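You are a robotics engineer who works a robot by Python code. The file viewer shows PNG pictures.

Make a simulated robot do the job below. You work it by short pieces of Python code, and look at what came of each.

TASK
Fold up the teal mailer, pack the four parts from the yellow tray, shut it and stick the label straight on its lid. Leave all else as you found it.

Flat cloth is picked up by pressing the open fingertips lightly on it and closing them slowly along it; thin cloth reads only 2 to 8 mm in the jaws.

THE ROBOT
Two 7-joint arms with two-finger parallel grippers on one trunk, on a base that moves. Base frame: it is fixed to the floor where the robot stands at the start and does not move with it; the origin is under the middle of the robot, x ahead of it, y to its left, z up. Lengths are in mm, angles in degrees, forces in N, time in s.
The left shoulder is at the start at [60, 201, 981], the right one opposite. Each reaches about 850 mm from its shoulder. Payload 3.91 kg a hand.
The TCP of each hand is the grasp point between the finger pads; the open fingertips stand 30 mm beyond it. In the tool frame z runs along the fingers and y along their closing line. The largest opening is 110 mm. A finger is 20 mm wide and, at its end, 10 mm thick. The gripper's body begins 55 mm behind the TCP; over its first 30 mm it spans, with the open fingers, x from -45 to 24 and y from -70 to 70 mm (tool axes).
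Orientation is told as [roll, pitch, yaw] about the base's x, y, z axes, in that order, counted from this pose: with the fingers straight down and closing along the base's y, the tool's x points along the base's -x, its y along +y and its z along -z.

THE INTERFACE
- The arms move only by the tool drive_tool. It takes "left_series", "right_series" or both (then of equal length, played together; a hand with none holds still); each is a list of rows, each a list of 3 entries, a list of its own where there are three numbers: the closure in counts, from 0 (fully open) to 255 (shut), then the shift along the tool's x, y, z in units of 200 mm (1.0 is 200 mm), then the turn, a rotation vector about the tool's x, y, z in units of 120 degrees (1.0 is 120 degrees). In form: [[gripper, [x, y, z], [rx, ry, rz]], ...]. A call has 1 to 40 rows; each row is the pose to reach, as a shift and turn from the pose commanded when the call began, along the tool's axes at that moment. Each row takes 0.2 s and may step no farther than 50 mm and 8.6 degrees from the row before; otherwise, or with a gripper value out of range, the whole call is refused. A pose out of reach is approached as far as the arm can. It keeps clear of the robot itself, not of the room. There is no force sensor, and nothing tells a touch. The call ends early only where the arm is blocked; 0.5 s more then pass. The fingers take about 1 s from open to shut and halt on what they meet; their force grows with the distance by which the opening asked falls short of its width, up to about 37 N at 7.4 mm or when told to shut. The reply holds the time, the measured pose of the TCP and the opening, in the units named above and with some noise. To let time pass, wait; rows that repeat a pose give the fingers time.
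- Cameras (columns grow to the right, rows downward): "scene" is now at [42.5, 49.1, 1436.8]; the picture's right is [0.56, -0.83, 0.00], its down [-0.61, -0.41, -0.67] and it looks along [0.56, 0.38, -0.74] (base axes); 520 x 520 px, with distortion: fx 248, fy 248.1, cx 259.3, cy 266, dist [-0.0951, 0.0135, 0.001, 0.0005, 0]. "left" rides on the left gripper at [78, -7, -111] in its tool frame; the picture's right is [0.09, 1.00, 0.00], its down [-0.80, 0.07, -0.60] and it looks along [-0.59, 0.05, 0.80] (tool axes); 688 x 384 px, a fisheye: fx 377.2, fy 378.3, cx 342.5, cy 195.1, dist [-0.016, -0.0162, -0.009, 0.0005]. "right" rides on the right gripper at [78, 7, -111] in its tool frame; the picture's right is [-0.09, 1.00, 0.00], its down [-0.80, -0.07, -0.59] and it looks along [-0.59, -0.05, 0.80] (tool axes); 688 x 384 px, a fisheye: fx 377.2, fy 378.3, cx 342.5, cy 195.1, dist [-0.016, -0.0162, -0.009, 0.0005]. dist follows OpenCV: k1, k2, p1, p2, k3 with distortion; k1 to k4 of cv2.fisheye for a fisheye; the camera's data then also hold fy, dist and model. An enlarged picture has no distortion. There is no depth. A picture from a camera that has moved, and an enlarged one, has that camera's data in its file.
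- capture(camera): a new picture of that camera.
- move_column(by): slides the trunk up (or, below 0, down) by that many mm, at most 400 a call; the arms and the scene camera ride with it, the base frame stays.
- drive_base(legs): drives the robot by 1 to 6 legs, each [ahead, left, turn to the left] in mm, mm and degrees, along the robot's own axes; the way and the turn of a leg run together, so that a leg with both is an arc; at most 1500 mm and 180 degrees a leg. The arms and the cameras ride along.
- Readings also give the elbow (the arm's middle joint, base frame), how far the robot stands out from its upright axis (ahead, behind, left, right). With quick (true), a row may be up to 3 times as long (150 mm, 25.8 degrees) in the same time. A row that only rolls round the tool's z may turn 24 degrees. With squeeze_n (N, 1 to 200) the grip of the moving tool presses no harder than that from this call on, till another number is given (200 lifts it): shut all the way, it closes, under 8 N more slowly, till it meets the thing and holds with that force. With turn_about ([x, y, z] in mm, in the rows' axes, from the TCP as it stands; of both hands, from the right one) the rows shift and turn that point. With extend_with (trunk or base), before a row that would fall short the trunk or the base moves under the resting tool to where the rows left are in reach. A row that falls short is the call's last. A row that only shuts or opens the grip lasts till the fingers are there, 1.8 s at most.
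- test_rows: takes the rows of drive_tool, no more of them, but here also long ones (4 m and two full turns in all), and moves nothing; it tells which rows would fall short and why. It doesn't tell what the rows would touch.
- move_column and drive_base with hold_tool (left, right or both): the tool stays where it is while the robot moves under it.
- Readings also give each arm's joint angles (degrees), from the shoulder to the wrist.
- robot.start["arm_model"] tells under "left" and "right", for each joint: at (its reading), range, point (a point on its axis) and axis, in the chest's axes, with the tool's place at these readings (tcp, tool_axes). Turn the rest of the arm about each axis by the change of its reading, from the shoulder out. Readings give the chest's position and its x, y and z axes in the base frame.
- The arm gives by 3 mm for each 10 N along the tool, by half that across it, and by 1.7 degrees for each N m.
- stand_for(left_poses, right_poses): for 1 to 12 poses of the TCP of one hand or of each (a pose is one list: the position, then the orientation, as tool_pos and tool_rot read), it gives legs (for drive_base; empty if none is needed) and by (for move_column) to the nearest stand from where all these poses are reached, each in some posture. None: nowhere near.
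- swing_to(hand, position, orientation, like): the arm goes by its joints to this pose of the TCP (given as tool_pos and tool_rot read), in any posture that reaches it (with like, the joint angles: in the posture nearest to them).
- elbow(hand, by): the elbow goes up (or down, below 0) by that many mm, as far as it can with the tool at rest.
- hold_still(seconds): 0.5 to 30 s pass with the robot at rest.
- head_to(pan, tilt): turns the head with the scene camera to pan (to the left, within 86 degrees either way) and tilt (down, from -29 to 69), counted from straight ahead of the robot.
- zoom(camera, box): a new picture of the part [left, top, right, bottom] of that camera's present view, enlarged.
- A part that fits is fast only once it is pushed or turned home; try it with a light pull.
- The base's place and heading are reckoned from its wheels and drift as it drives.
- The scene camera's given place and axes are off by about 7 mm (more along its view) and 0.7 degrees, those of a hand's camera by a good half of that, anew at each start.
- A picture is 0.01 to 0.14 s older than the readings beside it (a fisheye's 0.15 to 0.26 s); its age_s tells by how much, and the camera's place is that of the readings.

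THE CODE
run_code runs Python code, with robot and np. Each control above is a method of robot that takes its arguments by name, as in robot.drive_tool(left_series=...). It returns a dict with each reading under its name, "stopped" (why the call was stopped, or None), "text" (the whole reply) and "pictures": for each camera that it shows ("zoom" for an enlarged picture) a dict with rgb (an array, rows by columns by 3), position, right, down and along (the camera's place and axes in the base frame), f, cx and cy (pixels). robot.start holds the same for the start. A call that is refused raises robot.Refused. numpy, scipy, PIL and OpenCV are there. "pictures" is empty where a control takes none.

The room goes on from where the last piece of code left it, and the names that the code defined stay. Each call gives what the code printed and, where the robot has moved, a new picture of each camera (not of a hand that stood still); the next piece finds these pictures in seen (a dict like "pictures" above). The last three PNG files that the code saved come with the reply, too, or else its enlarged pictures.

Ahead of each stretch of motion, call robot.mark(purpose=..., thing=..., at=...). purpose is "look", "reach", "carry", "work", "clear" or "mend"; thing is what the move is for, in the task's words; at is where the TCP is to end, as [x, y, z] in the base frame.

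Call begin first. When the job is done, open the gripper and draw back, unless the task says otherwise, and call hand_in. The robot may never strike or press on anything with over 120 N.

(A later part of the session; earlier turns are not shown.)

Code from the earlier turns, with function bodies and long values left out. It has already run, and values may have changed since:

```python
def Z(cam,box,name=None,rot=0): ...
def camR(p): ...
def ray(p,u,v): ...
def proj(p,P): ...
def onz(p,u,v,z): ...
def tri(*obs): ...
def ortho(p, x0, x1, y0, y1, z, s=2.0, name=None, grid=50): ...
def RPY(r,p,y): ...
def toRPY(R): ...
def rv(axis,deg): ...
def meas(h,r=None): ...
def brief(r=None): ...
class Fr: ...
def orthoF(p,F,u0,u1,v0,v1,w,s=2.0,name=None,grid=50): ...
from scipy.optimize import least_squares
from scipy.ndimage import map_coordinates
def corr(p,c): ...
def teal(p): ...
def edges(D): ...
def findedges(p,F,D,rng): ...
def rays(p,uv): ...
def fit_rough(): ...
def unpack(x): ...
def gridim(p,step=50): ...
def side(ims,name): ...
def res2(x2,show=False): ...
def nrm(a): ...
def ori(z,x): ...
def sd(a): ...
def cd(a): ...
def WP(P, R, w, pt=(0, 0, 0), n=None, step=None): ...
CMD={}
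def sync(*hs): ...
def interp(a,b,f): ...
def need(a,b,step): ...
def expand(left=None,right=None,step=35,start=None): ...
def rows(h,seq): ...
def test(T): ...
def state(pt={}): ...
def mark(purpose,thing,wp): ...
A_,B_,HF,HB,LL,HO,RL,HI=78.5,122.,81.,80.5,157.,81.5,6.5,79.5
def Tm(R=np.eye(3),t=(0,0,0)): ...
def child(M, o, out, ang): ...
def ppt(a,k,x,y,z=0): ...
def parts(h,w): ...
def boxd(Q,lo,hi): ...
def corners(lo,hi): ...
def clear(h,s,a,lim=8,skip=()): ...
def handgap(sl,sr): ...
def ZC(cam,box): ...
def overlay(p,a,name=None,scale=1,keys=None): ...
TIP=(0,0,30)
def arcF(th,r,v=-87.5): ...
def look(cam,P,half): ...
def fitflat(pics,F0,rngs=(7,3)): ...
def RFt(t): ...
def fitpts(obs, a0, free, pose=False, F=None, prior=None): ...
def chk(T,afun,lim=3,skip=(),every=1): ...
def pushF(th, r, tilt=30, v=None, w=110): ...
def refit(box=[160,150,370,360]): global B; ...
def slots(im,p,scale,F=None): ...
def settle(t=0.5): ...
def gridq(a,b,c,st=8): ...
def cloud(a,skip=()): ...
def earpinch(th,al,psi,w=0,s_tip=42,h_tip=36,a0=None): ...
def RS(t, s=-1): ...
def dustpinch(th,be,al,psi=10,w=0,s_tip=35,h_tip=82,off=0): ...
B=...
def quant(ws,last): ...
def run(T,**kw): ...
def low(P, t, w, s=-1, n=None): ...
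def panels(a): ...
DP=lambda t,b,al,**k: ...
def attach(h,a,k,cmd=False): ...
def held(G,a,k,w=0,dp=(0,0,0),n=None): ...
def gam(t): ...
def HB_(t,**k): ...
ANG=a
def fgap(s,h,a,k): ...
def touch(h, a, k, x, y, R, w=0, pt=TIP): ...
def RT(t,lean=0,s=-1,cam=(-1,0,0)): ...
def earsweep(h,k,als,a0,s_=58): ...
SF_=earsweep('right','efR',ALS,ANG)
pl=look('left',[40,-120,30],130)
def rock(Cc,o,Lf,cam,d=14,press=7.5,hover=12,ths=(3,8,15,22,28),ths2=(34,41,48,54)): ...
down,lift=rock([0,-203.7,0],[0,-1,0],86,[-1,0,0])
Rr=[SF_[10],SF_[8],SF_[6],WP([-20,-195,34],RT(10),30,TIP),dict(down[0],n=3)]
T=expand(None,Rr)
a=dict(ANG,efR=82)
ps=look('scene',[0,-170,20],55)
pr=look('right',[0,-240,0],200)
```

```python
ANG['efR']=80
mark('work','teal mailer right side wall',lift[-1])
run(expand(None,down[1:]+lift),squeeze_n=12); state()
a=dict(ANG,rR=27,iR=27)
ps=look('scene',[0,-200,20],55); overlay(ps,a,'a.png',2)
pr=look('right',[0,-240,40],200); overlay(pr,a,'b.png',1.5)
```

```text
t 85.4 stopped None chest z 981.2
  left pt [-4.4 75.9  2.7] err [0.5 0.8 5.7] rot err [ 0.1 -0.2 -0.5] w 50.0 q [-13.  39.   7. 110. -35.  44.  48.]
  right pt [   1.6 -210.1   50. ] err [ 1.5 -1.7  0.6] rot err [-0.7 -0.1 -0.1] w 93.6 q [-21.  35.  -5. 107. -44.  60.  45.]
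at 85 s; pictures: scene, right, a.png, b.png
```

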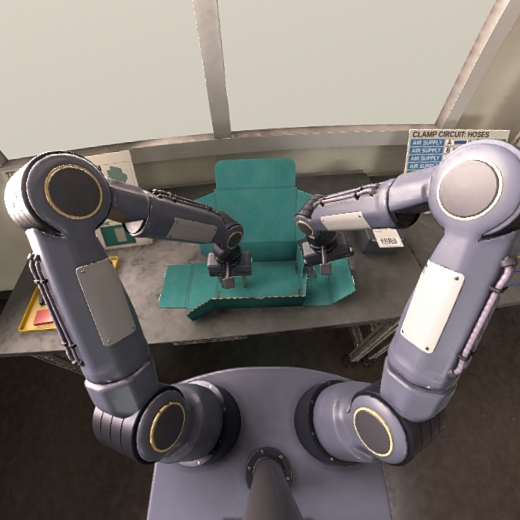

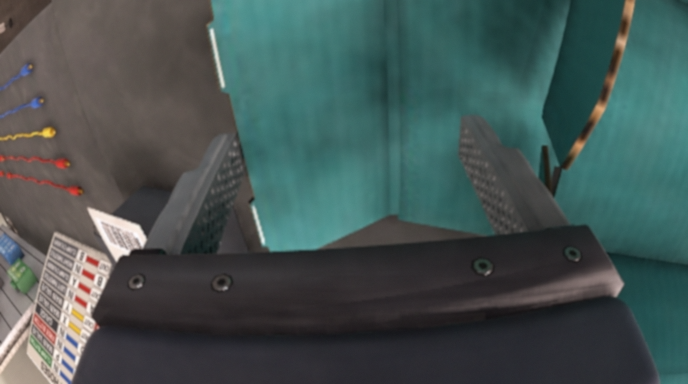

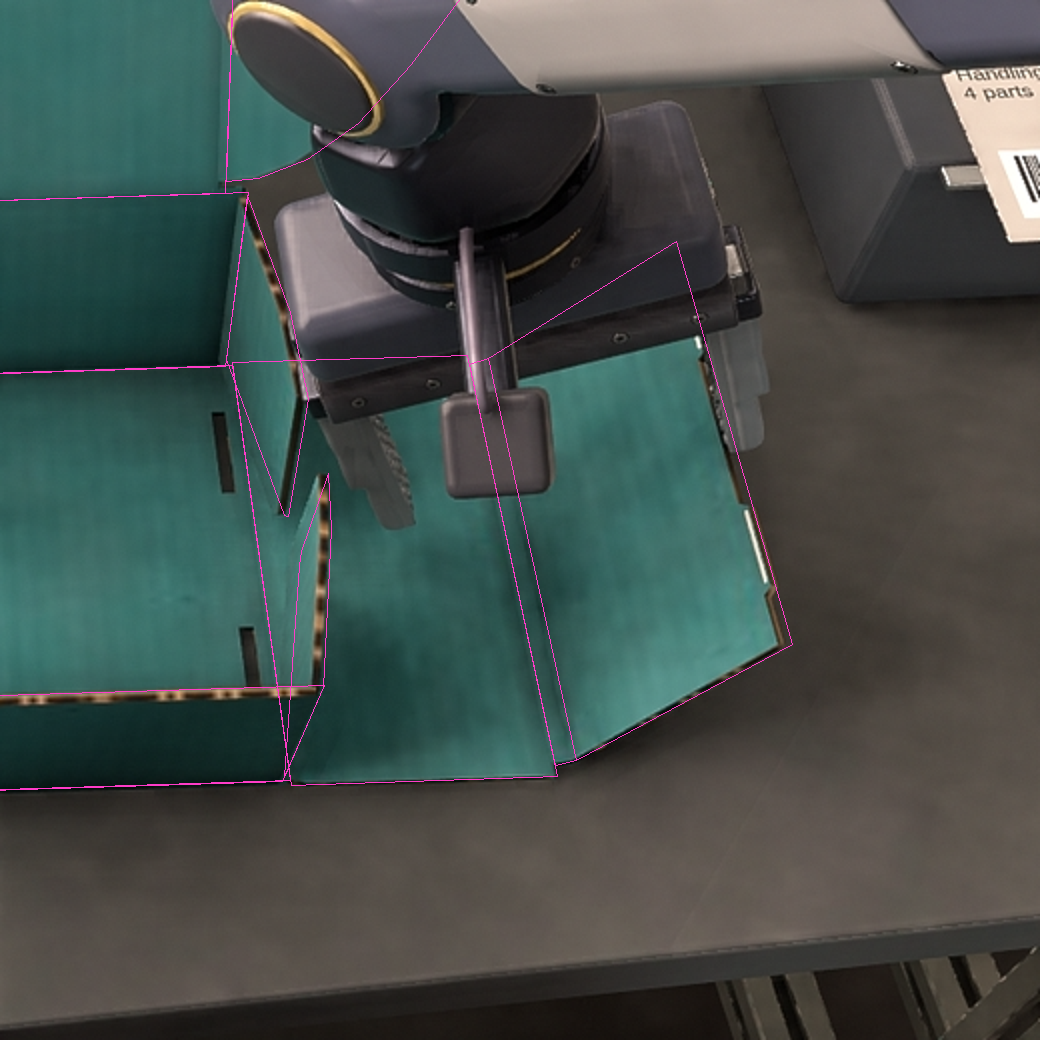

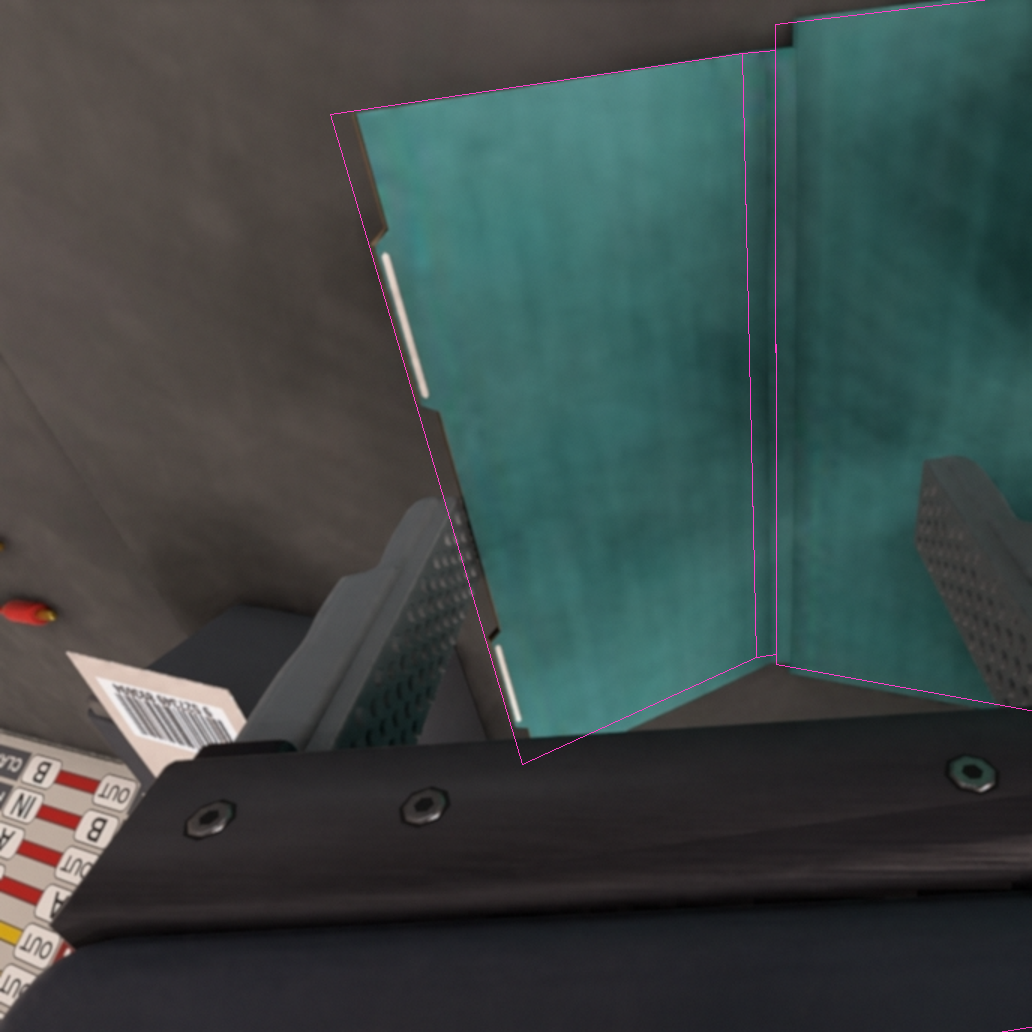

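```python
def far(P,t,w,s=-1,back=10,dz=0,n=None):
    # point on the far (inner) finger: back=10 its back face, 0 its pad; dz behind the tip
    return WP(P,RS(t,s),w,(0,-s*(w/2+back),30-dz),n=n)
def scoop_in(s=-1):
    return [WP([0,s*232,60],RS(-18,s),88,TIP),WP([0,s*280,70],RS(0,s),35,TIP),far([0,s*300,45],20,0,s),far([0,s*297,12],28,0,s,n=2)]
Rr=scoop_in()
T=expand(None,Rr); test(T); chk({'right':T['right'][2:]},dict(ANG,rR=9,iR=9),8)
mark('reach','teal mailer right side wall',Rr[-1])
run(T,squeeze_n=200); settle(); state()
a=dict(ANG,rR=8.5,iR=8.5)
ps=look('scene',[0,-200,20],55); overlay(ps,a,'a.png',2)
pr=look('right',[0,-260,20],200); overlay(pr,a,'b.png',1.5)
```

```text
test: 9 rows; every row is in reach
right 6 [('f+', 'table', 7.3), ('f-', 'table', 2.6)]
t 88.3 stopped None chest z 981.2
  left pt [-4.3 75.8  2.7] err [0.6 0.8 5.7] rot err [ 0.1 -0.2 -0.5] w 50.0 q [-13.  39.   7. 110. -35.  44.  48.]
  right pt [   0.3 -296.1   10.9] err [ 0.3  0.9 -1.1] rot err [ 0.  -0.2  0. ] w 0.0 q [ 31.  33.   8.  98.   4.  53. -28.]
at 88 s; pictures: scene, right, a.png, b.png
```

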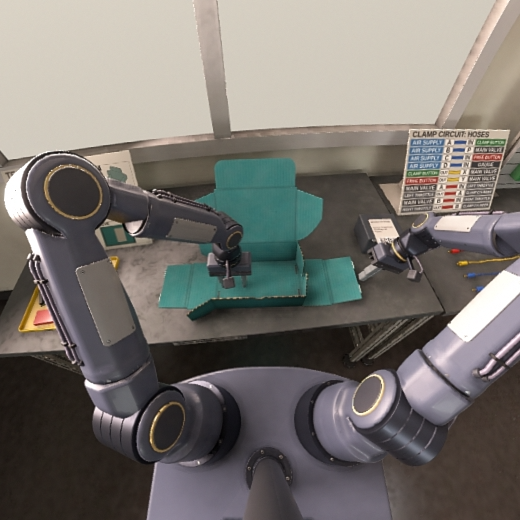

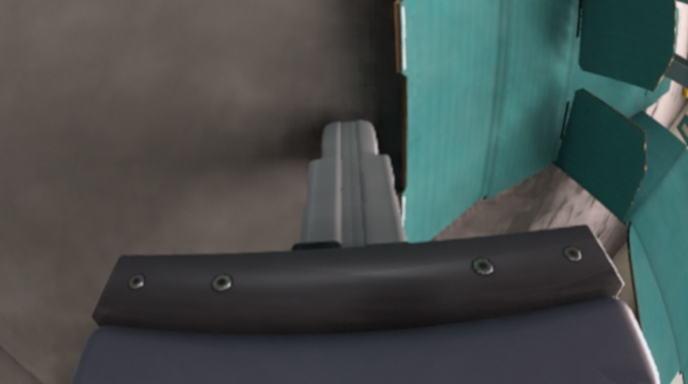

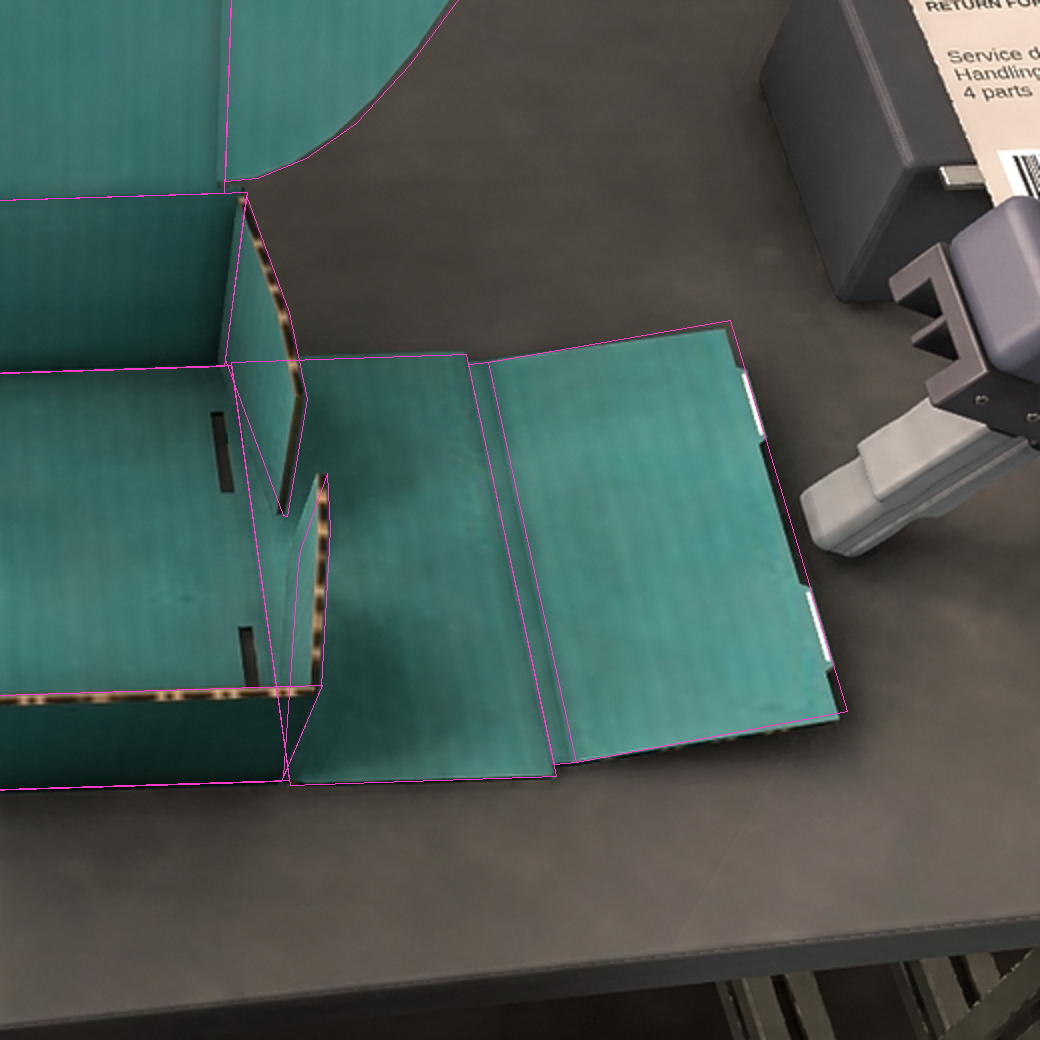

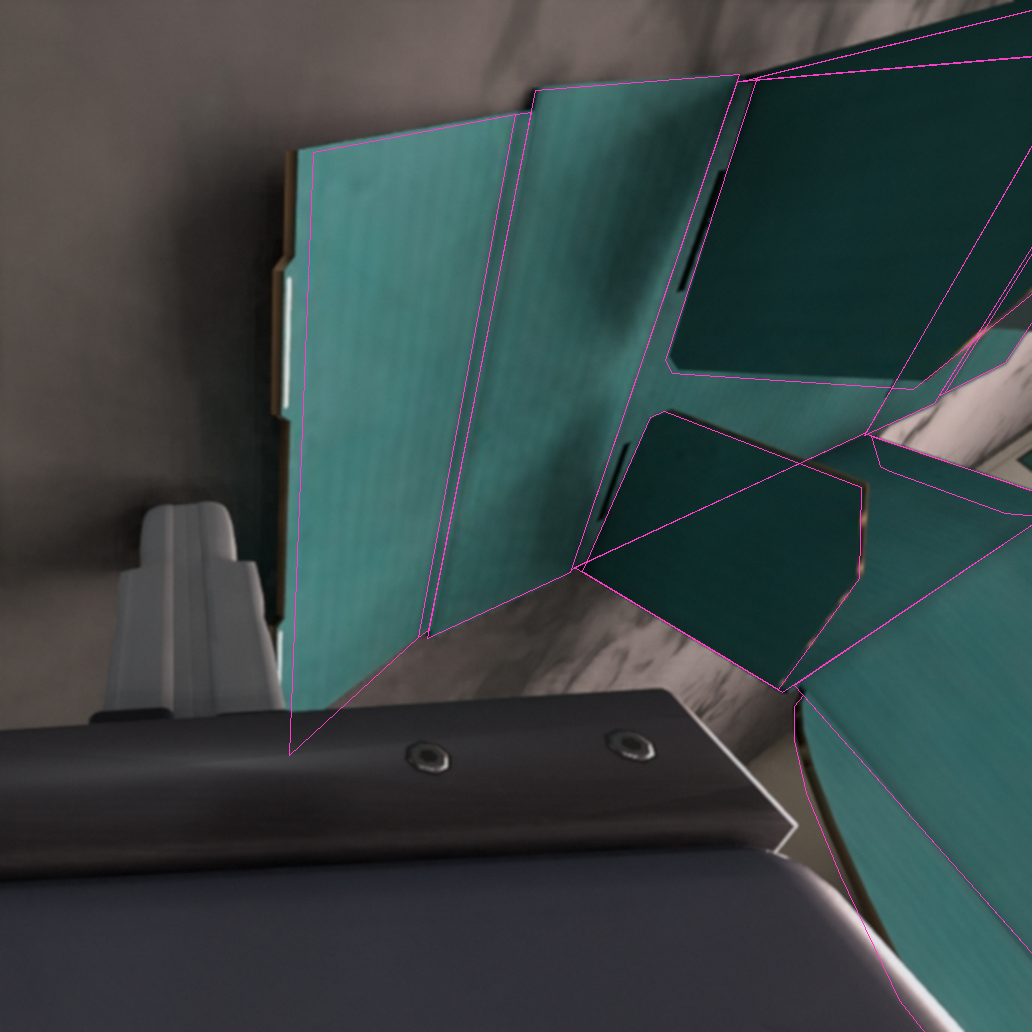

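```python
pL=look('scene',[0,200,0],55); slots(overlay(pL,ANG,None,2),pL,2).save('a.png')
def edgefit(pics,sides,F=None,rngs=(5,2.5)):
    # pose from the flat side panel's outline and the slots
    F=F or B; x=np.array([F.o[0],F.o[1],F.yaw]); E=[]
    for s in sides:
        for t in(1,-1): E+=[([t*76,s*212],[t*73.3,s*284],[t,0]),([t*59,s*289.5],[t*69,s*289.5],[0,s]),([t*2,s*289.5],[t*24,s*289.5],[0,s])]
    P=np.array([list(np.array(a)*(1-f)+np.array(b)*f)+[2.8] for a,b,n in E for f in np.linspace(0,1,6)]).reshape(-1,3);N=np.array([n+[0] for a,b,n in E for f in range(6)],float).reshape(-1,3)
    for rng in rngs:
        G=Fr(x[0],x[1],780.7,x[2]); O=[]; ts=np.arange(-rng,rng+.01,.2); SL=[]
        for p in pics:
            Tt=teal(p)
            def samp(Q):
                uv=proj(p,G.w(Q))
                if uv.min()<2 or uv.max()>Tt.shape[0]-3: return None
                return map_coordinates(Tt,[uv[:,1],uv[:,0]],order=1)
            for a,n in zip(P,N):
                v=samp(a+ts[:,None]*n)
                if v is None: continue
                hi=v[:5].mean()
                if hi<30 or v[-5:].mean()>3: continue
                k=np.argmax(v<hi/2)
                if k: O.append((G.w(a+n*(ts[k-1]+.2*(v[k-1]-hi/2)/(v[k-1]-v[k]))),a,n))
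            for su in(42,-42):
                for sv in(116.3,-116.3):
                    U,V=np.meshgrid(np.arange(-18-rng,18+rng,.4),np.arange(-3-rng,3+rng,.4),indexing='ij'); Q=np.c_[U.ravel()+su,V.ravel()+sv,np.full(U.size,2.8)]
                    v=samp(Q)
                    if v is None: continue
                    m=(v<np.median(v)/2).reshape(U.shape); area=m.sum()*.16
                    if np.median(v)>25 and 105<area<165 and not(m[0].any() or m[-1].any() or m[:,0].any() or m[:,-1].any()):
                        c=G.w(Q[m.ravel()].mean(0)); SL.append((su,sv))
                        for n in([1,0,0],[0,1,0])*4: O.append((c,np.array([su,sv,2.8]),np.array(n,float)))
        s=least_squares(lambda x:[(Fr(x[0],x[1],780.7,x[2]).l(X)-a)@n for X,a,n in O],x,loss='soft_l1'); x=s.x
    print('fit',x.round(2),len(O),SL,round(float(np.median(abs(s.fun))),2)); return Fr(x[0],x[1],780.7,x[2])
print(B.o,B.yaw)
G=edgefit([pL,ps],[1]); edgefit([pr],[],rngs=(4,3)) if False else None
```

```text
[518.2 460.6 780.7] 5.679294450007692
fit [518.8 462.5   5.7] 44 [(42, -116.3)] 0.1
at 88 s; pictures: a.png
```

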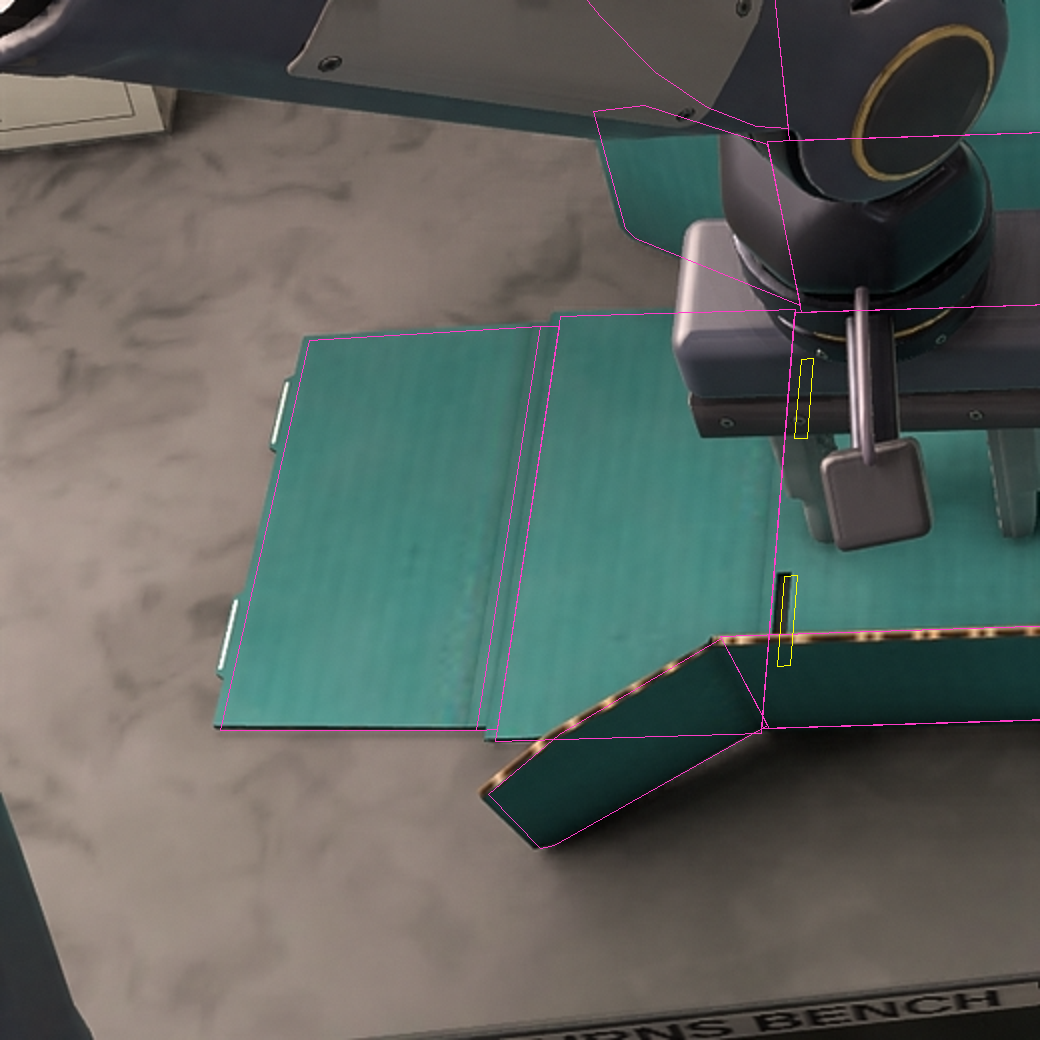

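```python
B=Fr(G.o[0]+0.3,G.o[1]+0.7,780.7,G.yaw)
a=dict(ANG,rR=6.7,iR=6.7)
p=look('right',[-50,-165,0],110); slots(overlay(p,a,None,1.5),p,1.5).save('b.png')
def SA(s,ts,tr,a0=None):
    n='R' if s<0 else 'L'; a=dict(a0 or ANG); a.update({'o'+n:ts,'r'+n:tr/2,'i'+n:tr/2}); return a
def inner(s,ts,tr,x,z=-1.2): return ppt(SA(s,ts,tr),'i'+('R' if s<0 else 'L'),x,0,z)
def roll1(s,tr0=13.5):
    W=[];S=[]
    e=inner(s,0,tr0,HI); dz=(e[2]-11)/cd(28)
    W.append(far(e,28,0,s,dz=dz,n=2));S.append((0,tr0))
    for ts,tr in((4,18),(11,22),(19,27),(28,34)): W.append(far(inner(s,ts,tr,HI),28,0,s,dz=dz)); S.append((ts,tr))
    for ts,tr,x,w in((36,41,67,0),(44,49,64,18),(53,57,62,36),(62,65,62,54),(71,73,62,68),(79,81,62,76),(86,88,62,78)):
        ab=ts+tr; back=10 if ab<152 else 1
        W.append(far(inner(s,ts,tr,x),28,w,s,back=back)); S.append((ts,tr))
    return W,S
def roll2(s):
    W=[];S=[]
    for ph,t,x in((3,22,62),(16,10,62),(28,2,62),(38,0,63),(48,0,64),(58,0,66),(68,0,68),(78,0,69),(90,0,69)):
        Cf=inner(s,90,90+ph,x); w=(abs(s*123.0-Cf[1]))/cd(t)
        W.append(far(Cf,t,w,s,back=0,n=2)); S.append((90,90+ph))
    return W,S
W1,S1_=roll1(-1); W2,S2_=roll2(-1)
for w_,(ts,tr) in zip(W1+W2,S1_+S2_):
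    aa=SA(-1,ts,tr,dict(ANG,efR=90 if ts>60 else 80,ebR=90 if ts>60 else 82))
    print(ts,tr,round(w_['w']),B.l(w_['p']),clear('right',w_,aa,5),handgap(CMD['left'],w_)[0])
test(expand(None,W1+W2))
```

```text
0 13.5 0 [  -0.  -305.9   32.8] [('f+', 'iR', -0.7), ('f-', 'table', 1.6)] 284.5
4 18 0 [   0.  -302.2   50.5] [('f+', 'iR', -0.6)] 280.8
11 22 0 [  -0.  -293.7   74.9] [('f+', 'iR', -0.5)] 272.7
19 27 0 [  -0. -279.  101.] [('f+', 'iR', -0.3)] 260.6
28 34 0 [   0.  -255.3  127.1] [('f+', 'iR', -0.3)] 239.9
36 41 0 [  -0.  -230.7  141.5] [('f+', 'iR', -0.1)] 215.3
44 49 18 [   0.  -211.7  145.6] [('f+', 'iR', -0.3)] 188.4
53 57 36 [   0.  -190.7  144.9] [('f+', 'iR', 0.7)] 159.5
62 65 54 [   0.  -170.2  139.2] [('f+', 'iR', 0.4)] 130.9
71 73 68 [  -0.  -150.1  127.9] [('f+', 'iR', -0.0)] 104.6
79 81 76 [   0.  -125.   117.6] [('f+', 'iR', -0.0)] 76.1
86 88 78 [   0.  -111.4  103.1] [('f+', 'iR', -0.1), ('f-', 'oR', 4.4)] 61.5
90 93 73 [   0.  -100.4   99.5] [('f+', 'iR', 0.4), ('f-', 'efR', 1.9), ('f-', 'ebR', 1.9), ('f-', 'oR', -0.3)] 54.5
90 106 67 [ -0.  -95.1  94.6] [('f+', 'iR', 0.5), ('f-', 'efR', 1.9), ('f-', 'ebR', 1.9), ('f-', 'oR', -0.1), ('f-', 'rR', 3.6)] 55.0
90 118 62 [  0.  -93.1  87.1] [('f+', 'iR', 0.5), ('f-', 'efR', 1.8), ('f-', 'ebR', 1.9), ('f-', 'oR', -0.5), ('f-', 'rR', 0.4), ('F-', 'oR', 2.2), ('F-', 'rR', 2.2)] 40.9
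90 128 57 [ -0.  -94.4  77.9] [('f+', 'iR', 0.1), ('f-', 'efR', 1.8), ('f-', 'ebR', 1.8), ('f-', 'oR', -0.5), ('f-', 'rR', 3.6), ('F-', 'efR', 4.9), ('F-', 'ebR', 4.6), ('F-', 'oR', -0.5), ('F-', 'rR', -0.5)] 38.5
90 138 51 [ -0.  -97.6  68.5] [('f+', 'iR', -0.3), ('f-', 'efR', 1.8), ('f-', 'ebR', 1.8), ('f-', 'oR', -0.5), ('F-', 'efR', 1.9), ('F-', 'ebR', 2.0), ('F-', 'oR', -0.5), ('F-', 'rR', -0.5)] 40.1
90 148 43 [   0.  -101.4   59.4] [('f+', 'iR', 0.6), ('f-', 'efR', 1.8), ('f-', 'ebR', 1.8), ('f-', 'oR', -0.5), ('F-', 'efR', 1.8), ('F-', 'ebR', 1.8), ('F-', 'oR', -0.5), ('F-', 'rR', -0.5)] 43.9
90 158 34 [  -0.  -106.    51.5] [('f+', 'iR', -0.3), ('f-', 'efR', 1.8), ('f-', 'ebR', 1.8), ('f-', 'oR', -0.5), ('F-', 'efR', 1.8), ('F-', 'ebR', 1.8), ('F-', 'oR', -0.5), ('F-', 'rR', -0.5)] 48.5
90 168 23 [   0.  -111.5   46.3] [('f+', 'iR', -0.1), ('f-', 'efR', 1.8), ('f-', 'ebR', 1.8), ('f-', 'oR', -0.5), ('F-', 'efR', 1.8), ('F-', 'ebR', 1.8), ('F-', 'oR', -0.5), ('F-', 'rR', -0.5)] 54.0
90 180 9 [  -0.  -118.6   43.9] [('f+', 'efR', 3.9), ('f+', 'ebR', 3.9), ('f+', 'iR', -0.3), ('f-', 'efR', 1.8), ('f-', 'ebR', 1.8), ('f-', 'oR', -0.5), ('F+', 'efR', 3.9), ('F+', 'ebR', 3.9), ('F+', 'rR', -0.3), ('F+', 'iR', -0.3), ('F-', 'efR', 1.8), ('F-', 'ebR', 1.8), ('F-', 'oR', -0.5), ('F-', 'rR', -0.5)] 61.2
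test: 32 rows; every row is in reach
at 88 s; pictures: scene, b.png
```

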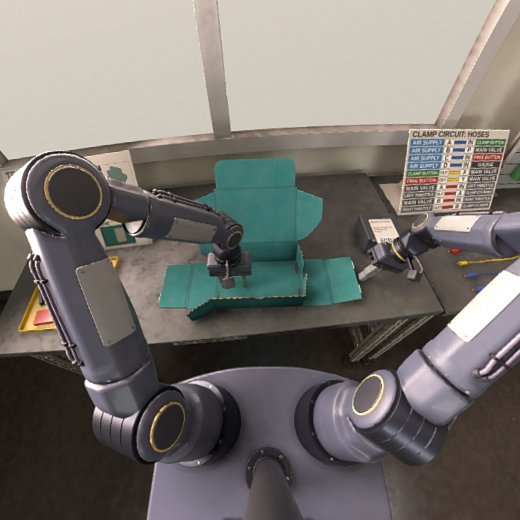

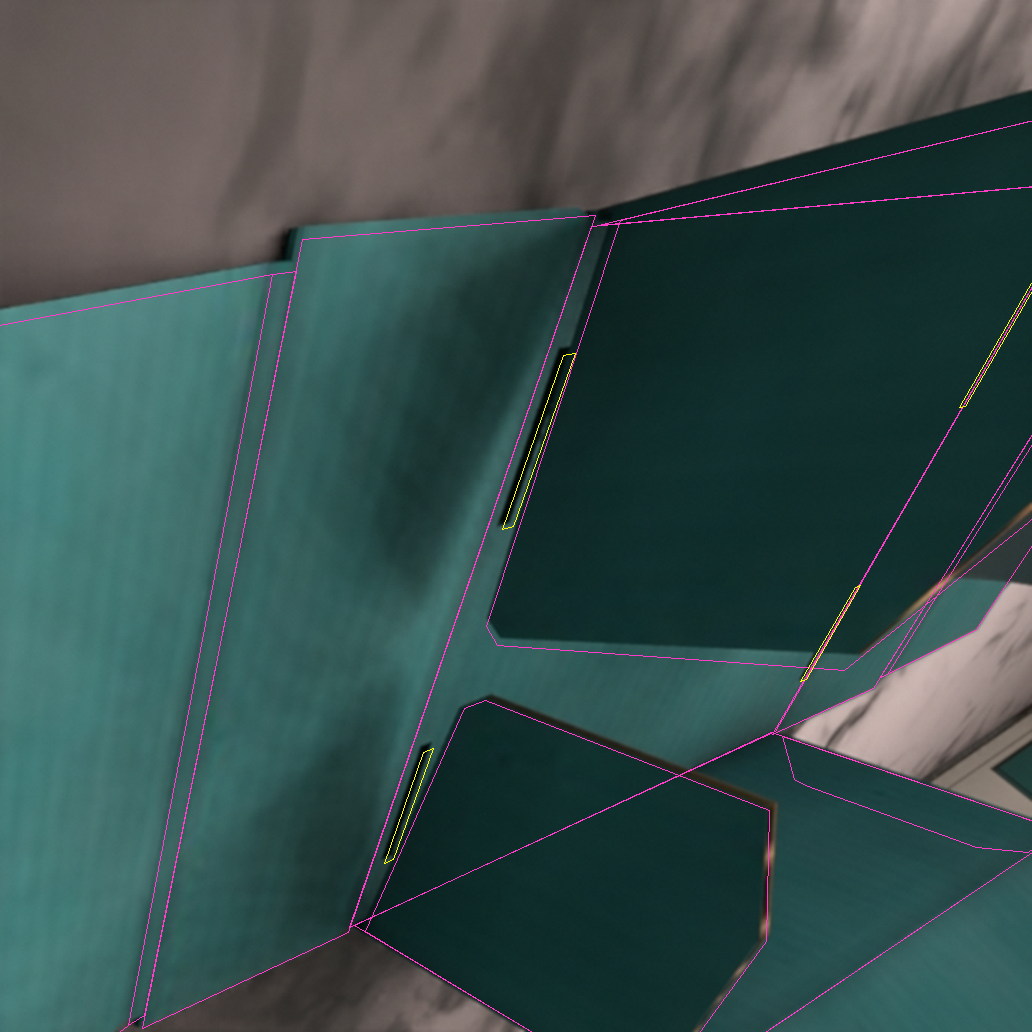

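```python
mark('work','teal mailer right side wall',W1[8])
run(expand(None,W1[:9])); state()
a=SA(-1,*S1_[8])
ps=look('scene',[0,-130,60],60); overlay(ps,a,'a.png',2)
pr=look('right',[0,-140,70],250); overlay(pr,a,'b.png',1.5)
```

```text
t 90.9 stopped None chest z 981.2
  left pt [-5.5 73.4  2.7] err [0.6 0.8 5.7] rot err [ 0.1 -0.2 -0.5] w 50.0 q [-13.  39.   7. 110. -35.  44.  48.]
  right pt [   1.2 -122.9  127.9] err [ 1.   0.5 -2. ] rot err [-0.2 -0.1 -0.3] w 53.3 q [ 10.  22.  13. 106.   4.  54.  -2.]
at 91 s; pictures: scene, right, a.png, b.png
```

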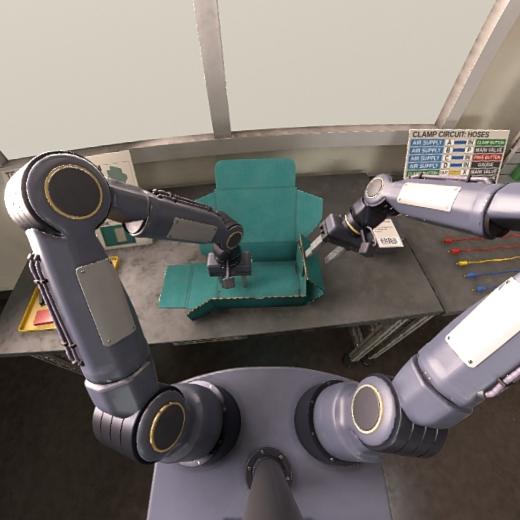

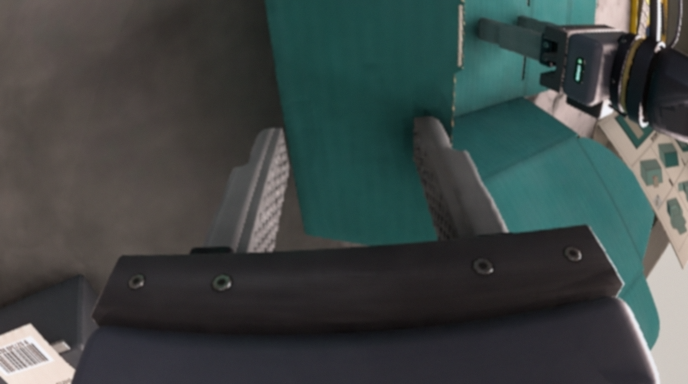

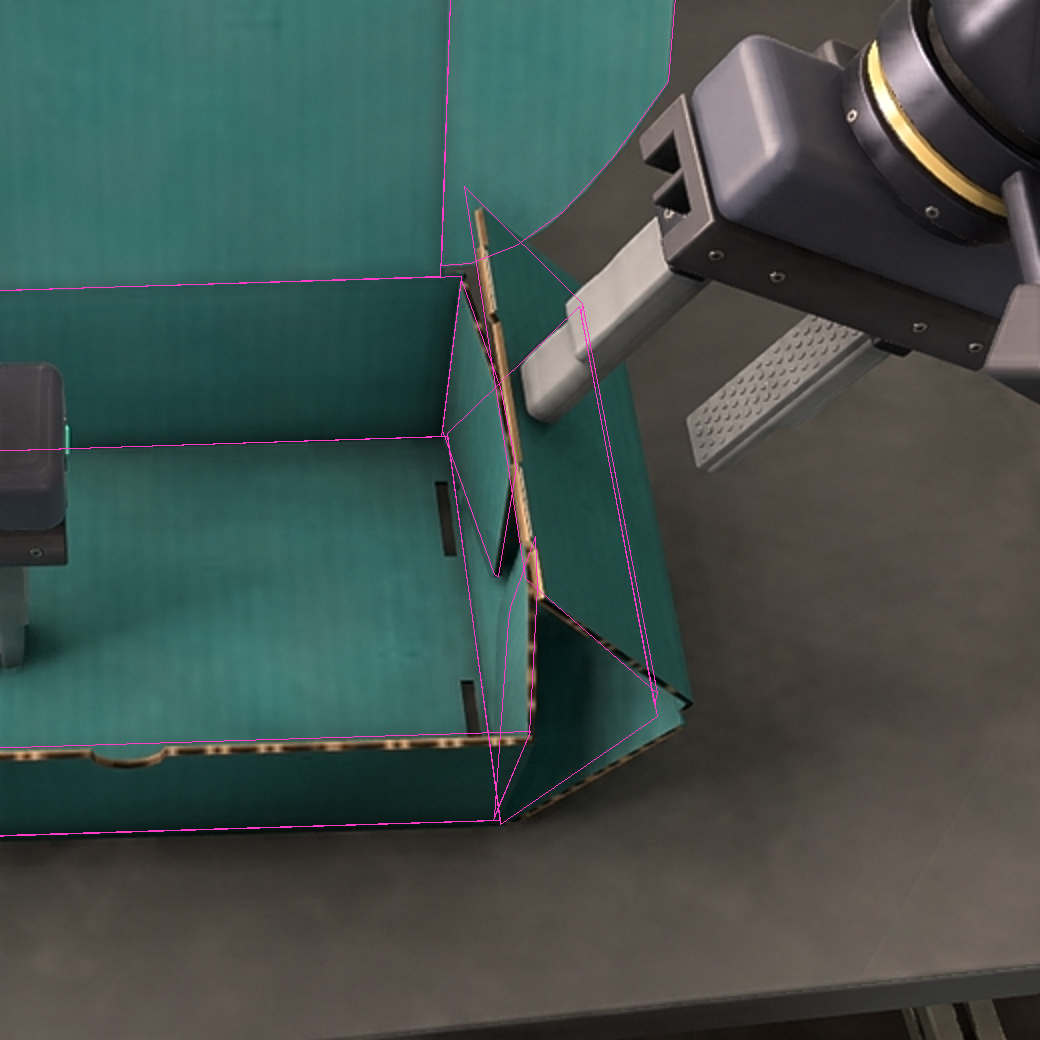

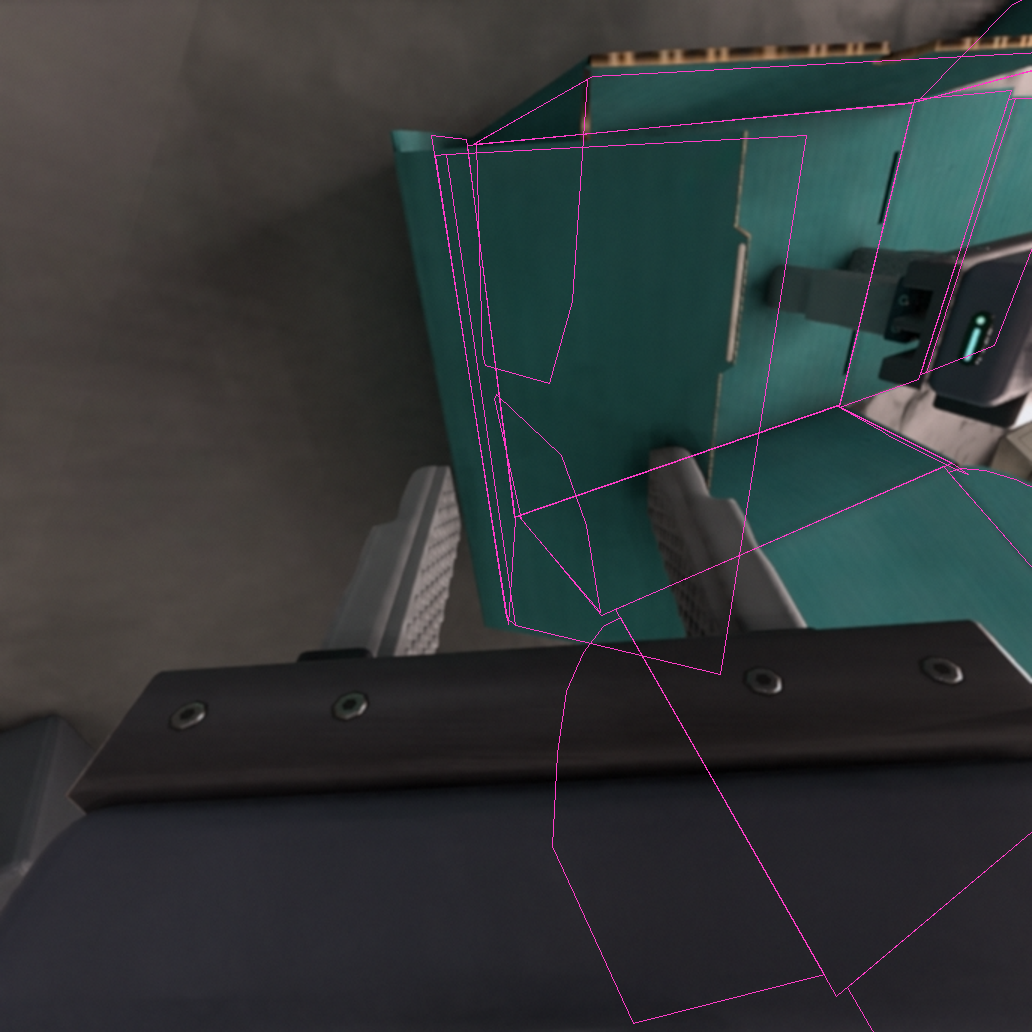

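```python
a,_=fitpts([(ps,(683/2,722/2),'oR',(HO,-80,0)),(ps,(541/2,596/2),'iR',(HI,-73.3,0)),(ps,(478/2,210/2),'iR',(HI,73.3,0)),(ps,(691/2,704/2),'iR',(0,-76,0))],SA(-1,50,82),['oR','rR','iR'])
p,R=meas('right'); tipb=B.l(p+R@np.array([0,53.3/2+10,30])); print(np.linalg.inv(panels(a)['iR'][0])@np.r_[tipb,1])
```

```text
{'oR': 54.5, 'rR': 17.3, 'iR': 60.7} pose  res [ 0.   0.5 -0.2  0.5  0.1 -0.5  0.1 -0.7]
[72.3  1.2 -0.8  1. ]
at 91 s; pictures: none, as the robot has not moved
```

```python
s=-1
Wa=[far(inner(s,63,80,72),28,72,s),far(inner(s,71,81,72),28,90,s),far(inner(s,79,84,62),28,90,s,back=0.5),far(inner(s,86,89,62),27,90,s,back=0.5,n=2)]
mark('work','teal mailer right side wall',Wa[-1])
run(expand(None,Wa)); state()
a=SA(-1,86,89,dict(ANG,efR=88,ebR=88))
ps=look('scene',[0,-110,60],60); overlay(ps,a,'a.png',2)
pr=look('right',[0,-110,70],250); overlay(pr,a,'b.png',1.5)
pl=look('left',[0,-110,50],170); overlay(pl,a,'c.png',1.5)
```

```text
t 92.5 stopped None chest z 981.2
  left pt [-5.5 73.4  2.7] err [0.6 0.8 5.7] rot err [ 0.1 -0.2 -0.5] w 50.0 q [-13.  39.   7. 110. -35.  44.  48.]
  right pt [  2.6 -60.5  93.4] err [ 2.2  1.3 -0.9] rot err [ 0.1 -0.  -0.5] w 90.3 q [  4.  28.  13. 108.   2.  43.   5.]
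at 92 s; pictures: scene, right, a.png, b.png, c.png
```

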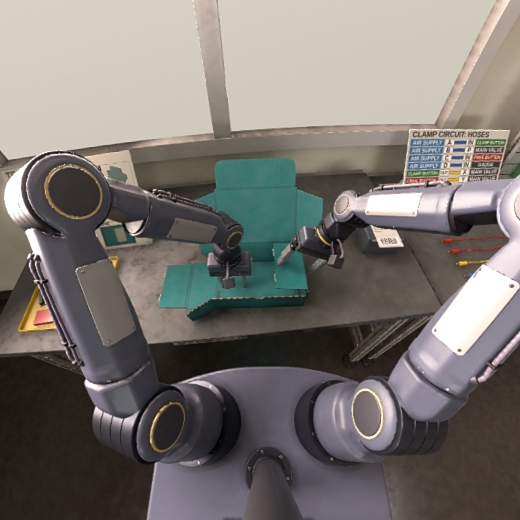

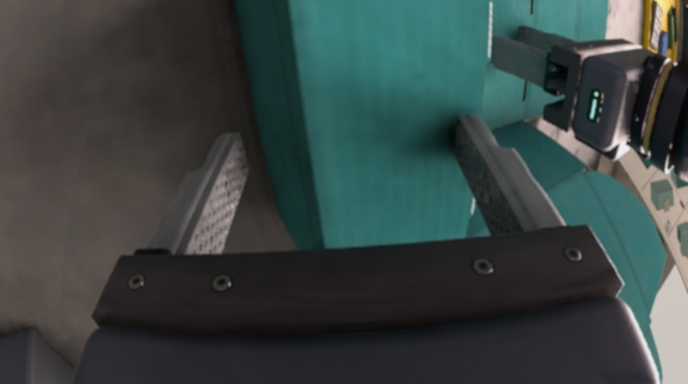

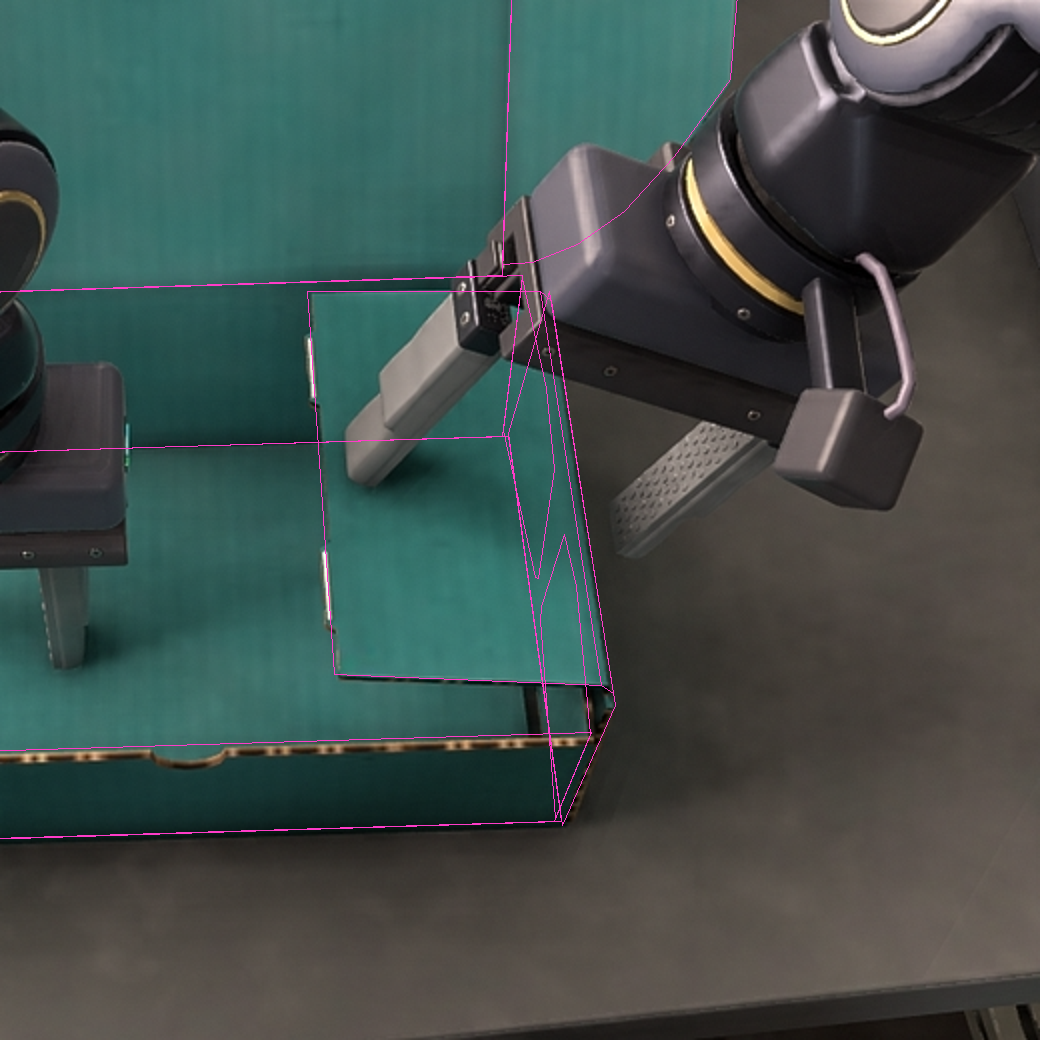

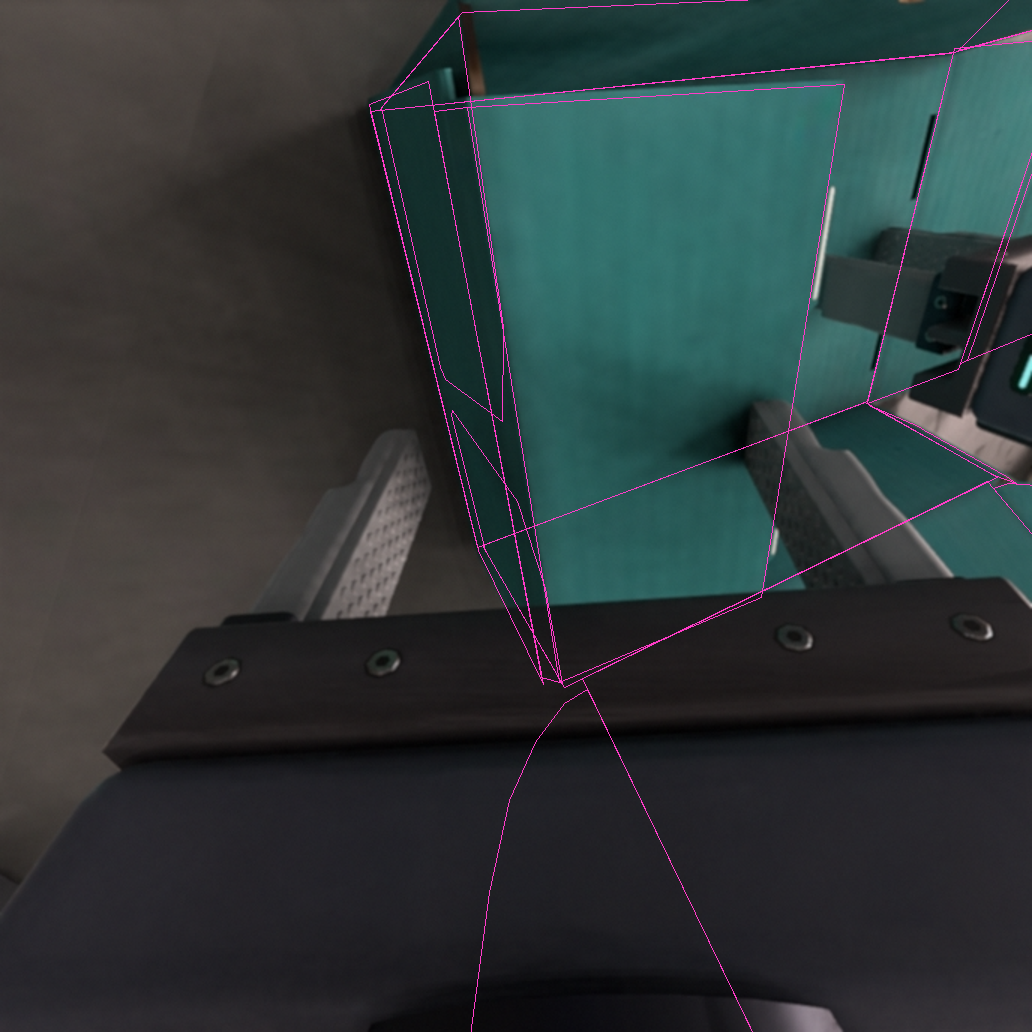

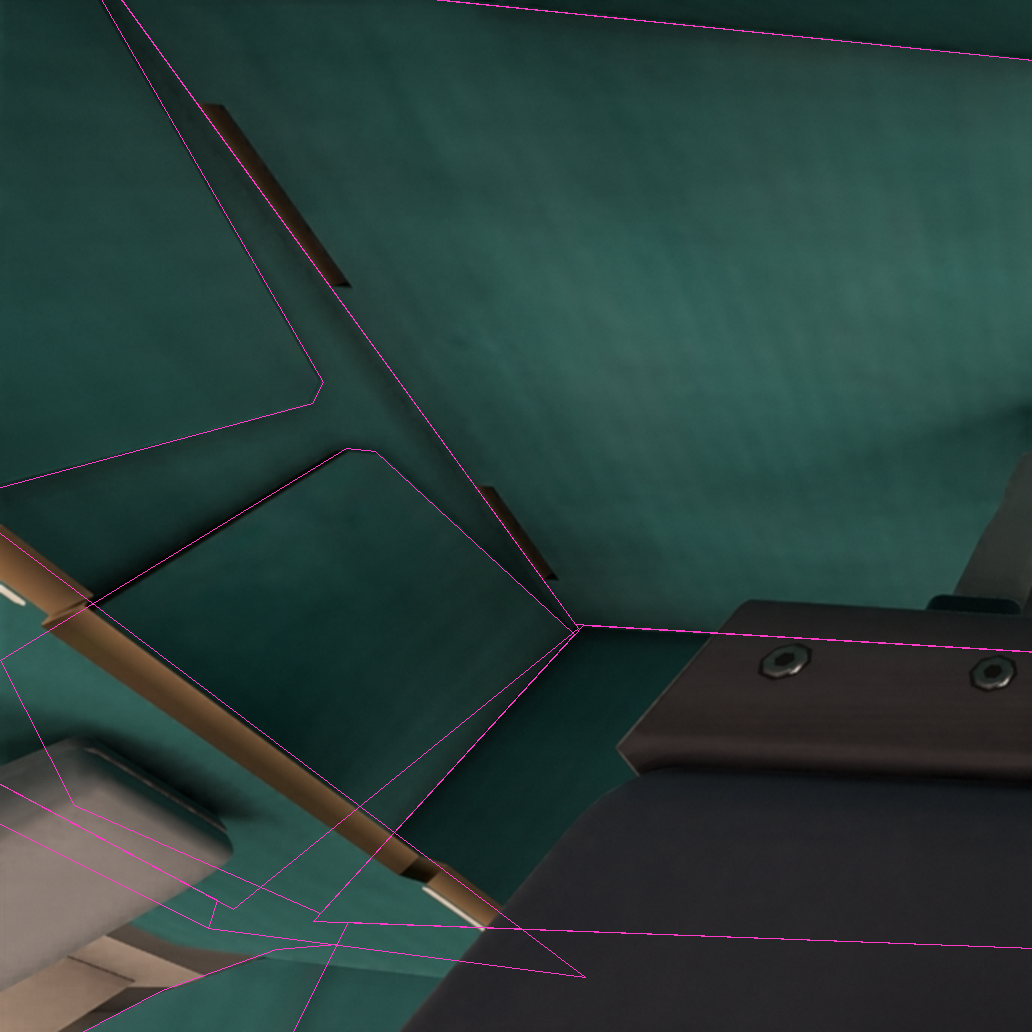

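```python
def lead(T,h,k=1):
    S=T[h]; ws=[s['w'] for s in S]; ws=ws[k:]+[ws[-1]]*k
    T[h]=[dict(s,w=w) for s,w in zip(S,ws)]; return T
CMD['right']['p']=CMD['right']['p']+B.R@np.array([1.2,0.3,-0.5])
W2,S2_=roll2(-1)
T=lead(expand(None,W2[:7]),'right')
mark('work','teal mailer right inner wall',W2[6])
r=run(T); state(); print(r['text'][:200])
a=SA(-1,90,158,dict(ANG,efR=90,ebR=90))
ps=look('scene',[0,-110,40],50); overlay(ps,a,'a.png',2)
pr=look('right',[-30,-110,40],200); overlay(pr,a,'b.png',1.5)
pl=look('left',[0,-110,30],170); overlay(pl,a,'c.png',1.5)
```

```text
STOPPED clock: 95.1
left_tool_pos: [507.4, 536.1, 813.9]
left_tool_rot: [0.0, -0.2, 5.3]
left_width: 49.6
left_joint angles: [-12.6, 38.8, 6.9, 109.5, -35.0, 43.8, 47.4]
left_elbow: [341.7, 682.9, 1242.0]
right_tool_pos: [533.0, 367.5, 874.5]
right_tool_rot: [2.7, -0.4, 5.5]
right_width: 54.3
right_joint angles: [-22.2, 32.9, -1.4, 104.3, -20.4, 50.6, 33.7]
right_elbow: [341.4, 198.8, 1270.8]
right joints allow a turn about the tool's z of: [210.0, -240.0]
trunk travel left (down, up): [-426.0, 164.0]
robot x, y, heading: [95.4, 414.8, 4.1]
stands out: [487.0, 287.0, 315.0, 299.0]
chest position: [96.4, 413.3, 978.6]
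chest axes: [[0.9974, 0.0721, -0.0016], [-0.0721, 0.9974, 0.0004], [0.0017, -0.0003, 1.0]]
head pan, tilt: [0.1, 55.0]
stopped in row 11 (right hand): the arm was blocked; the commanded pose is now the measured one
t 95.1 stopped stopped in row 11 (right hand): the arm was blocked; the commanded pose is now the measured one chest z 978.6
  left pt [-4.3 73.7  3.2] err [1.8 1.2 6.2] rot err [-0.  -0.2 -0.4] w 49.6 q [-13.  39.   7. 110. -35.  44.  47.]
  right pt [  4.7 -78.2  64.6] err [ 4.5  9.4 42.3] rot err [ 2.7 -0.4 -0.1] w 54.3 q [-22.  33.  -1. 104. -20.  51.  34.]
clock: 95.1
left_tool_pos: [507.4, 536.1, 813.9]
left_tool_rot: [0.0, -0.2, 5.3]
left_width: 49.6
left_joint angles: [-12.6, 38.8, 6.9, 109.5, -35.0, 43.8, 47.4]
left_elbow: [341.7, 682.9, 1242.0]
rig
at 95 s; pictures: scene, right, a.png, b.png, c.png
```

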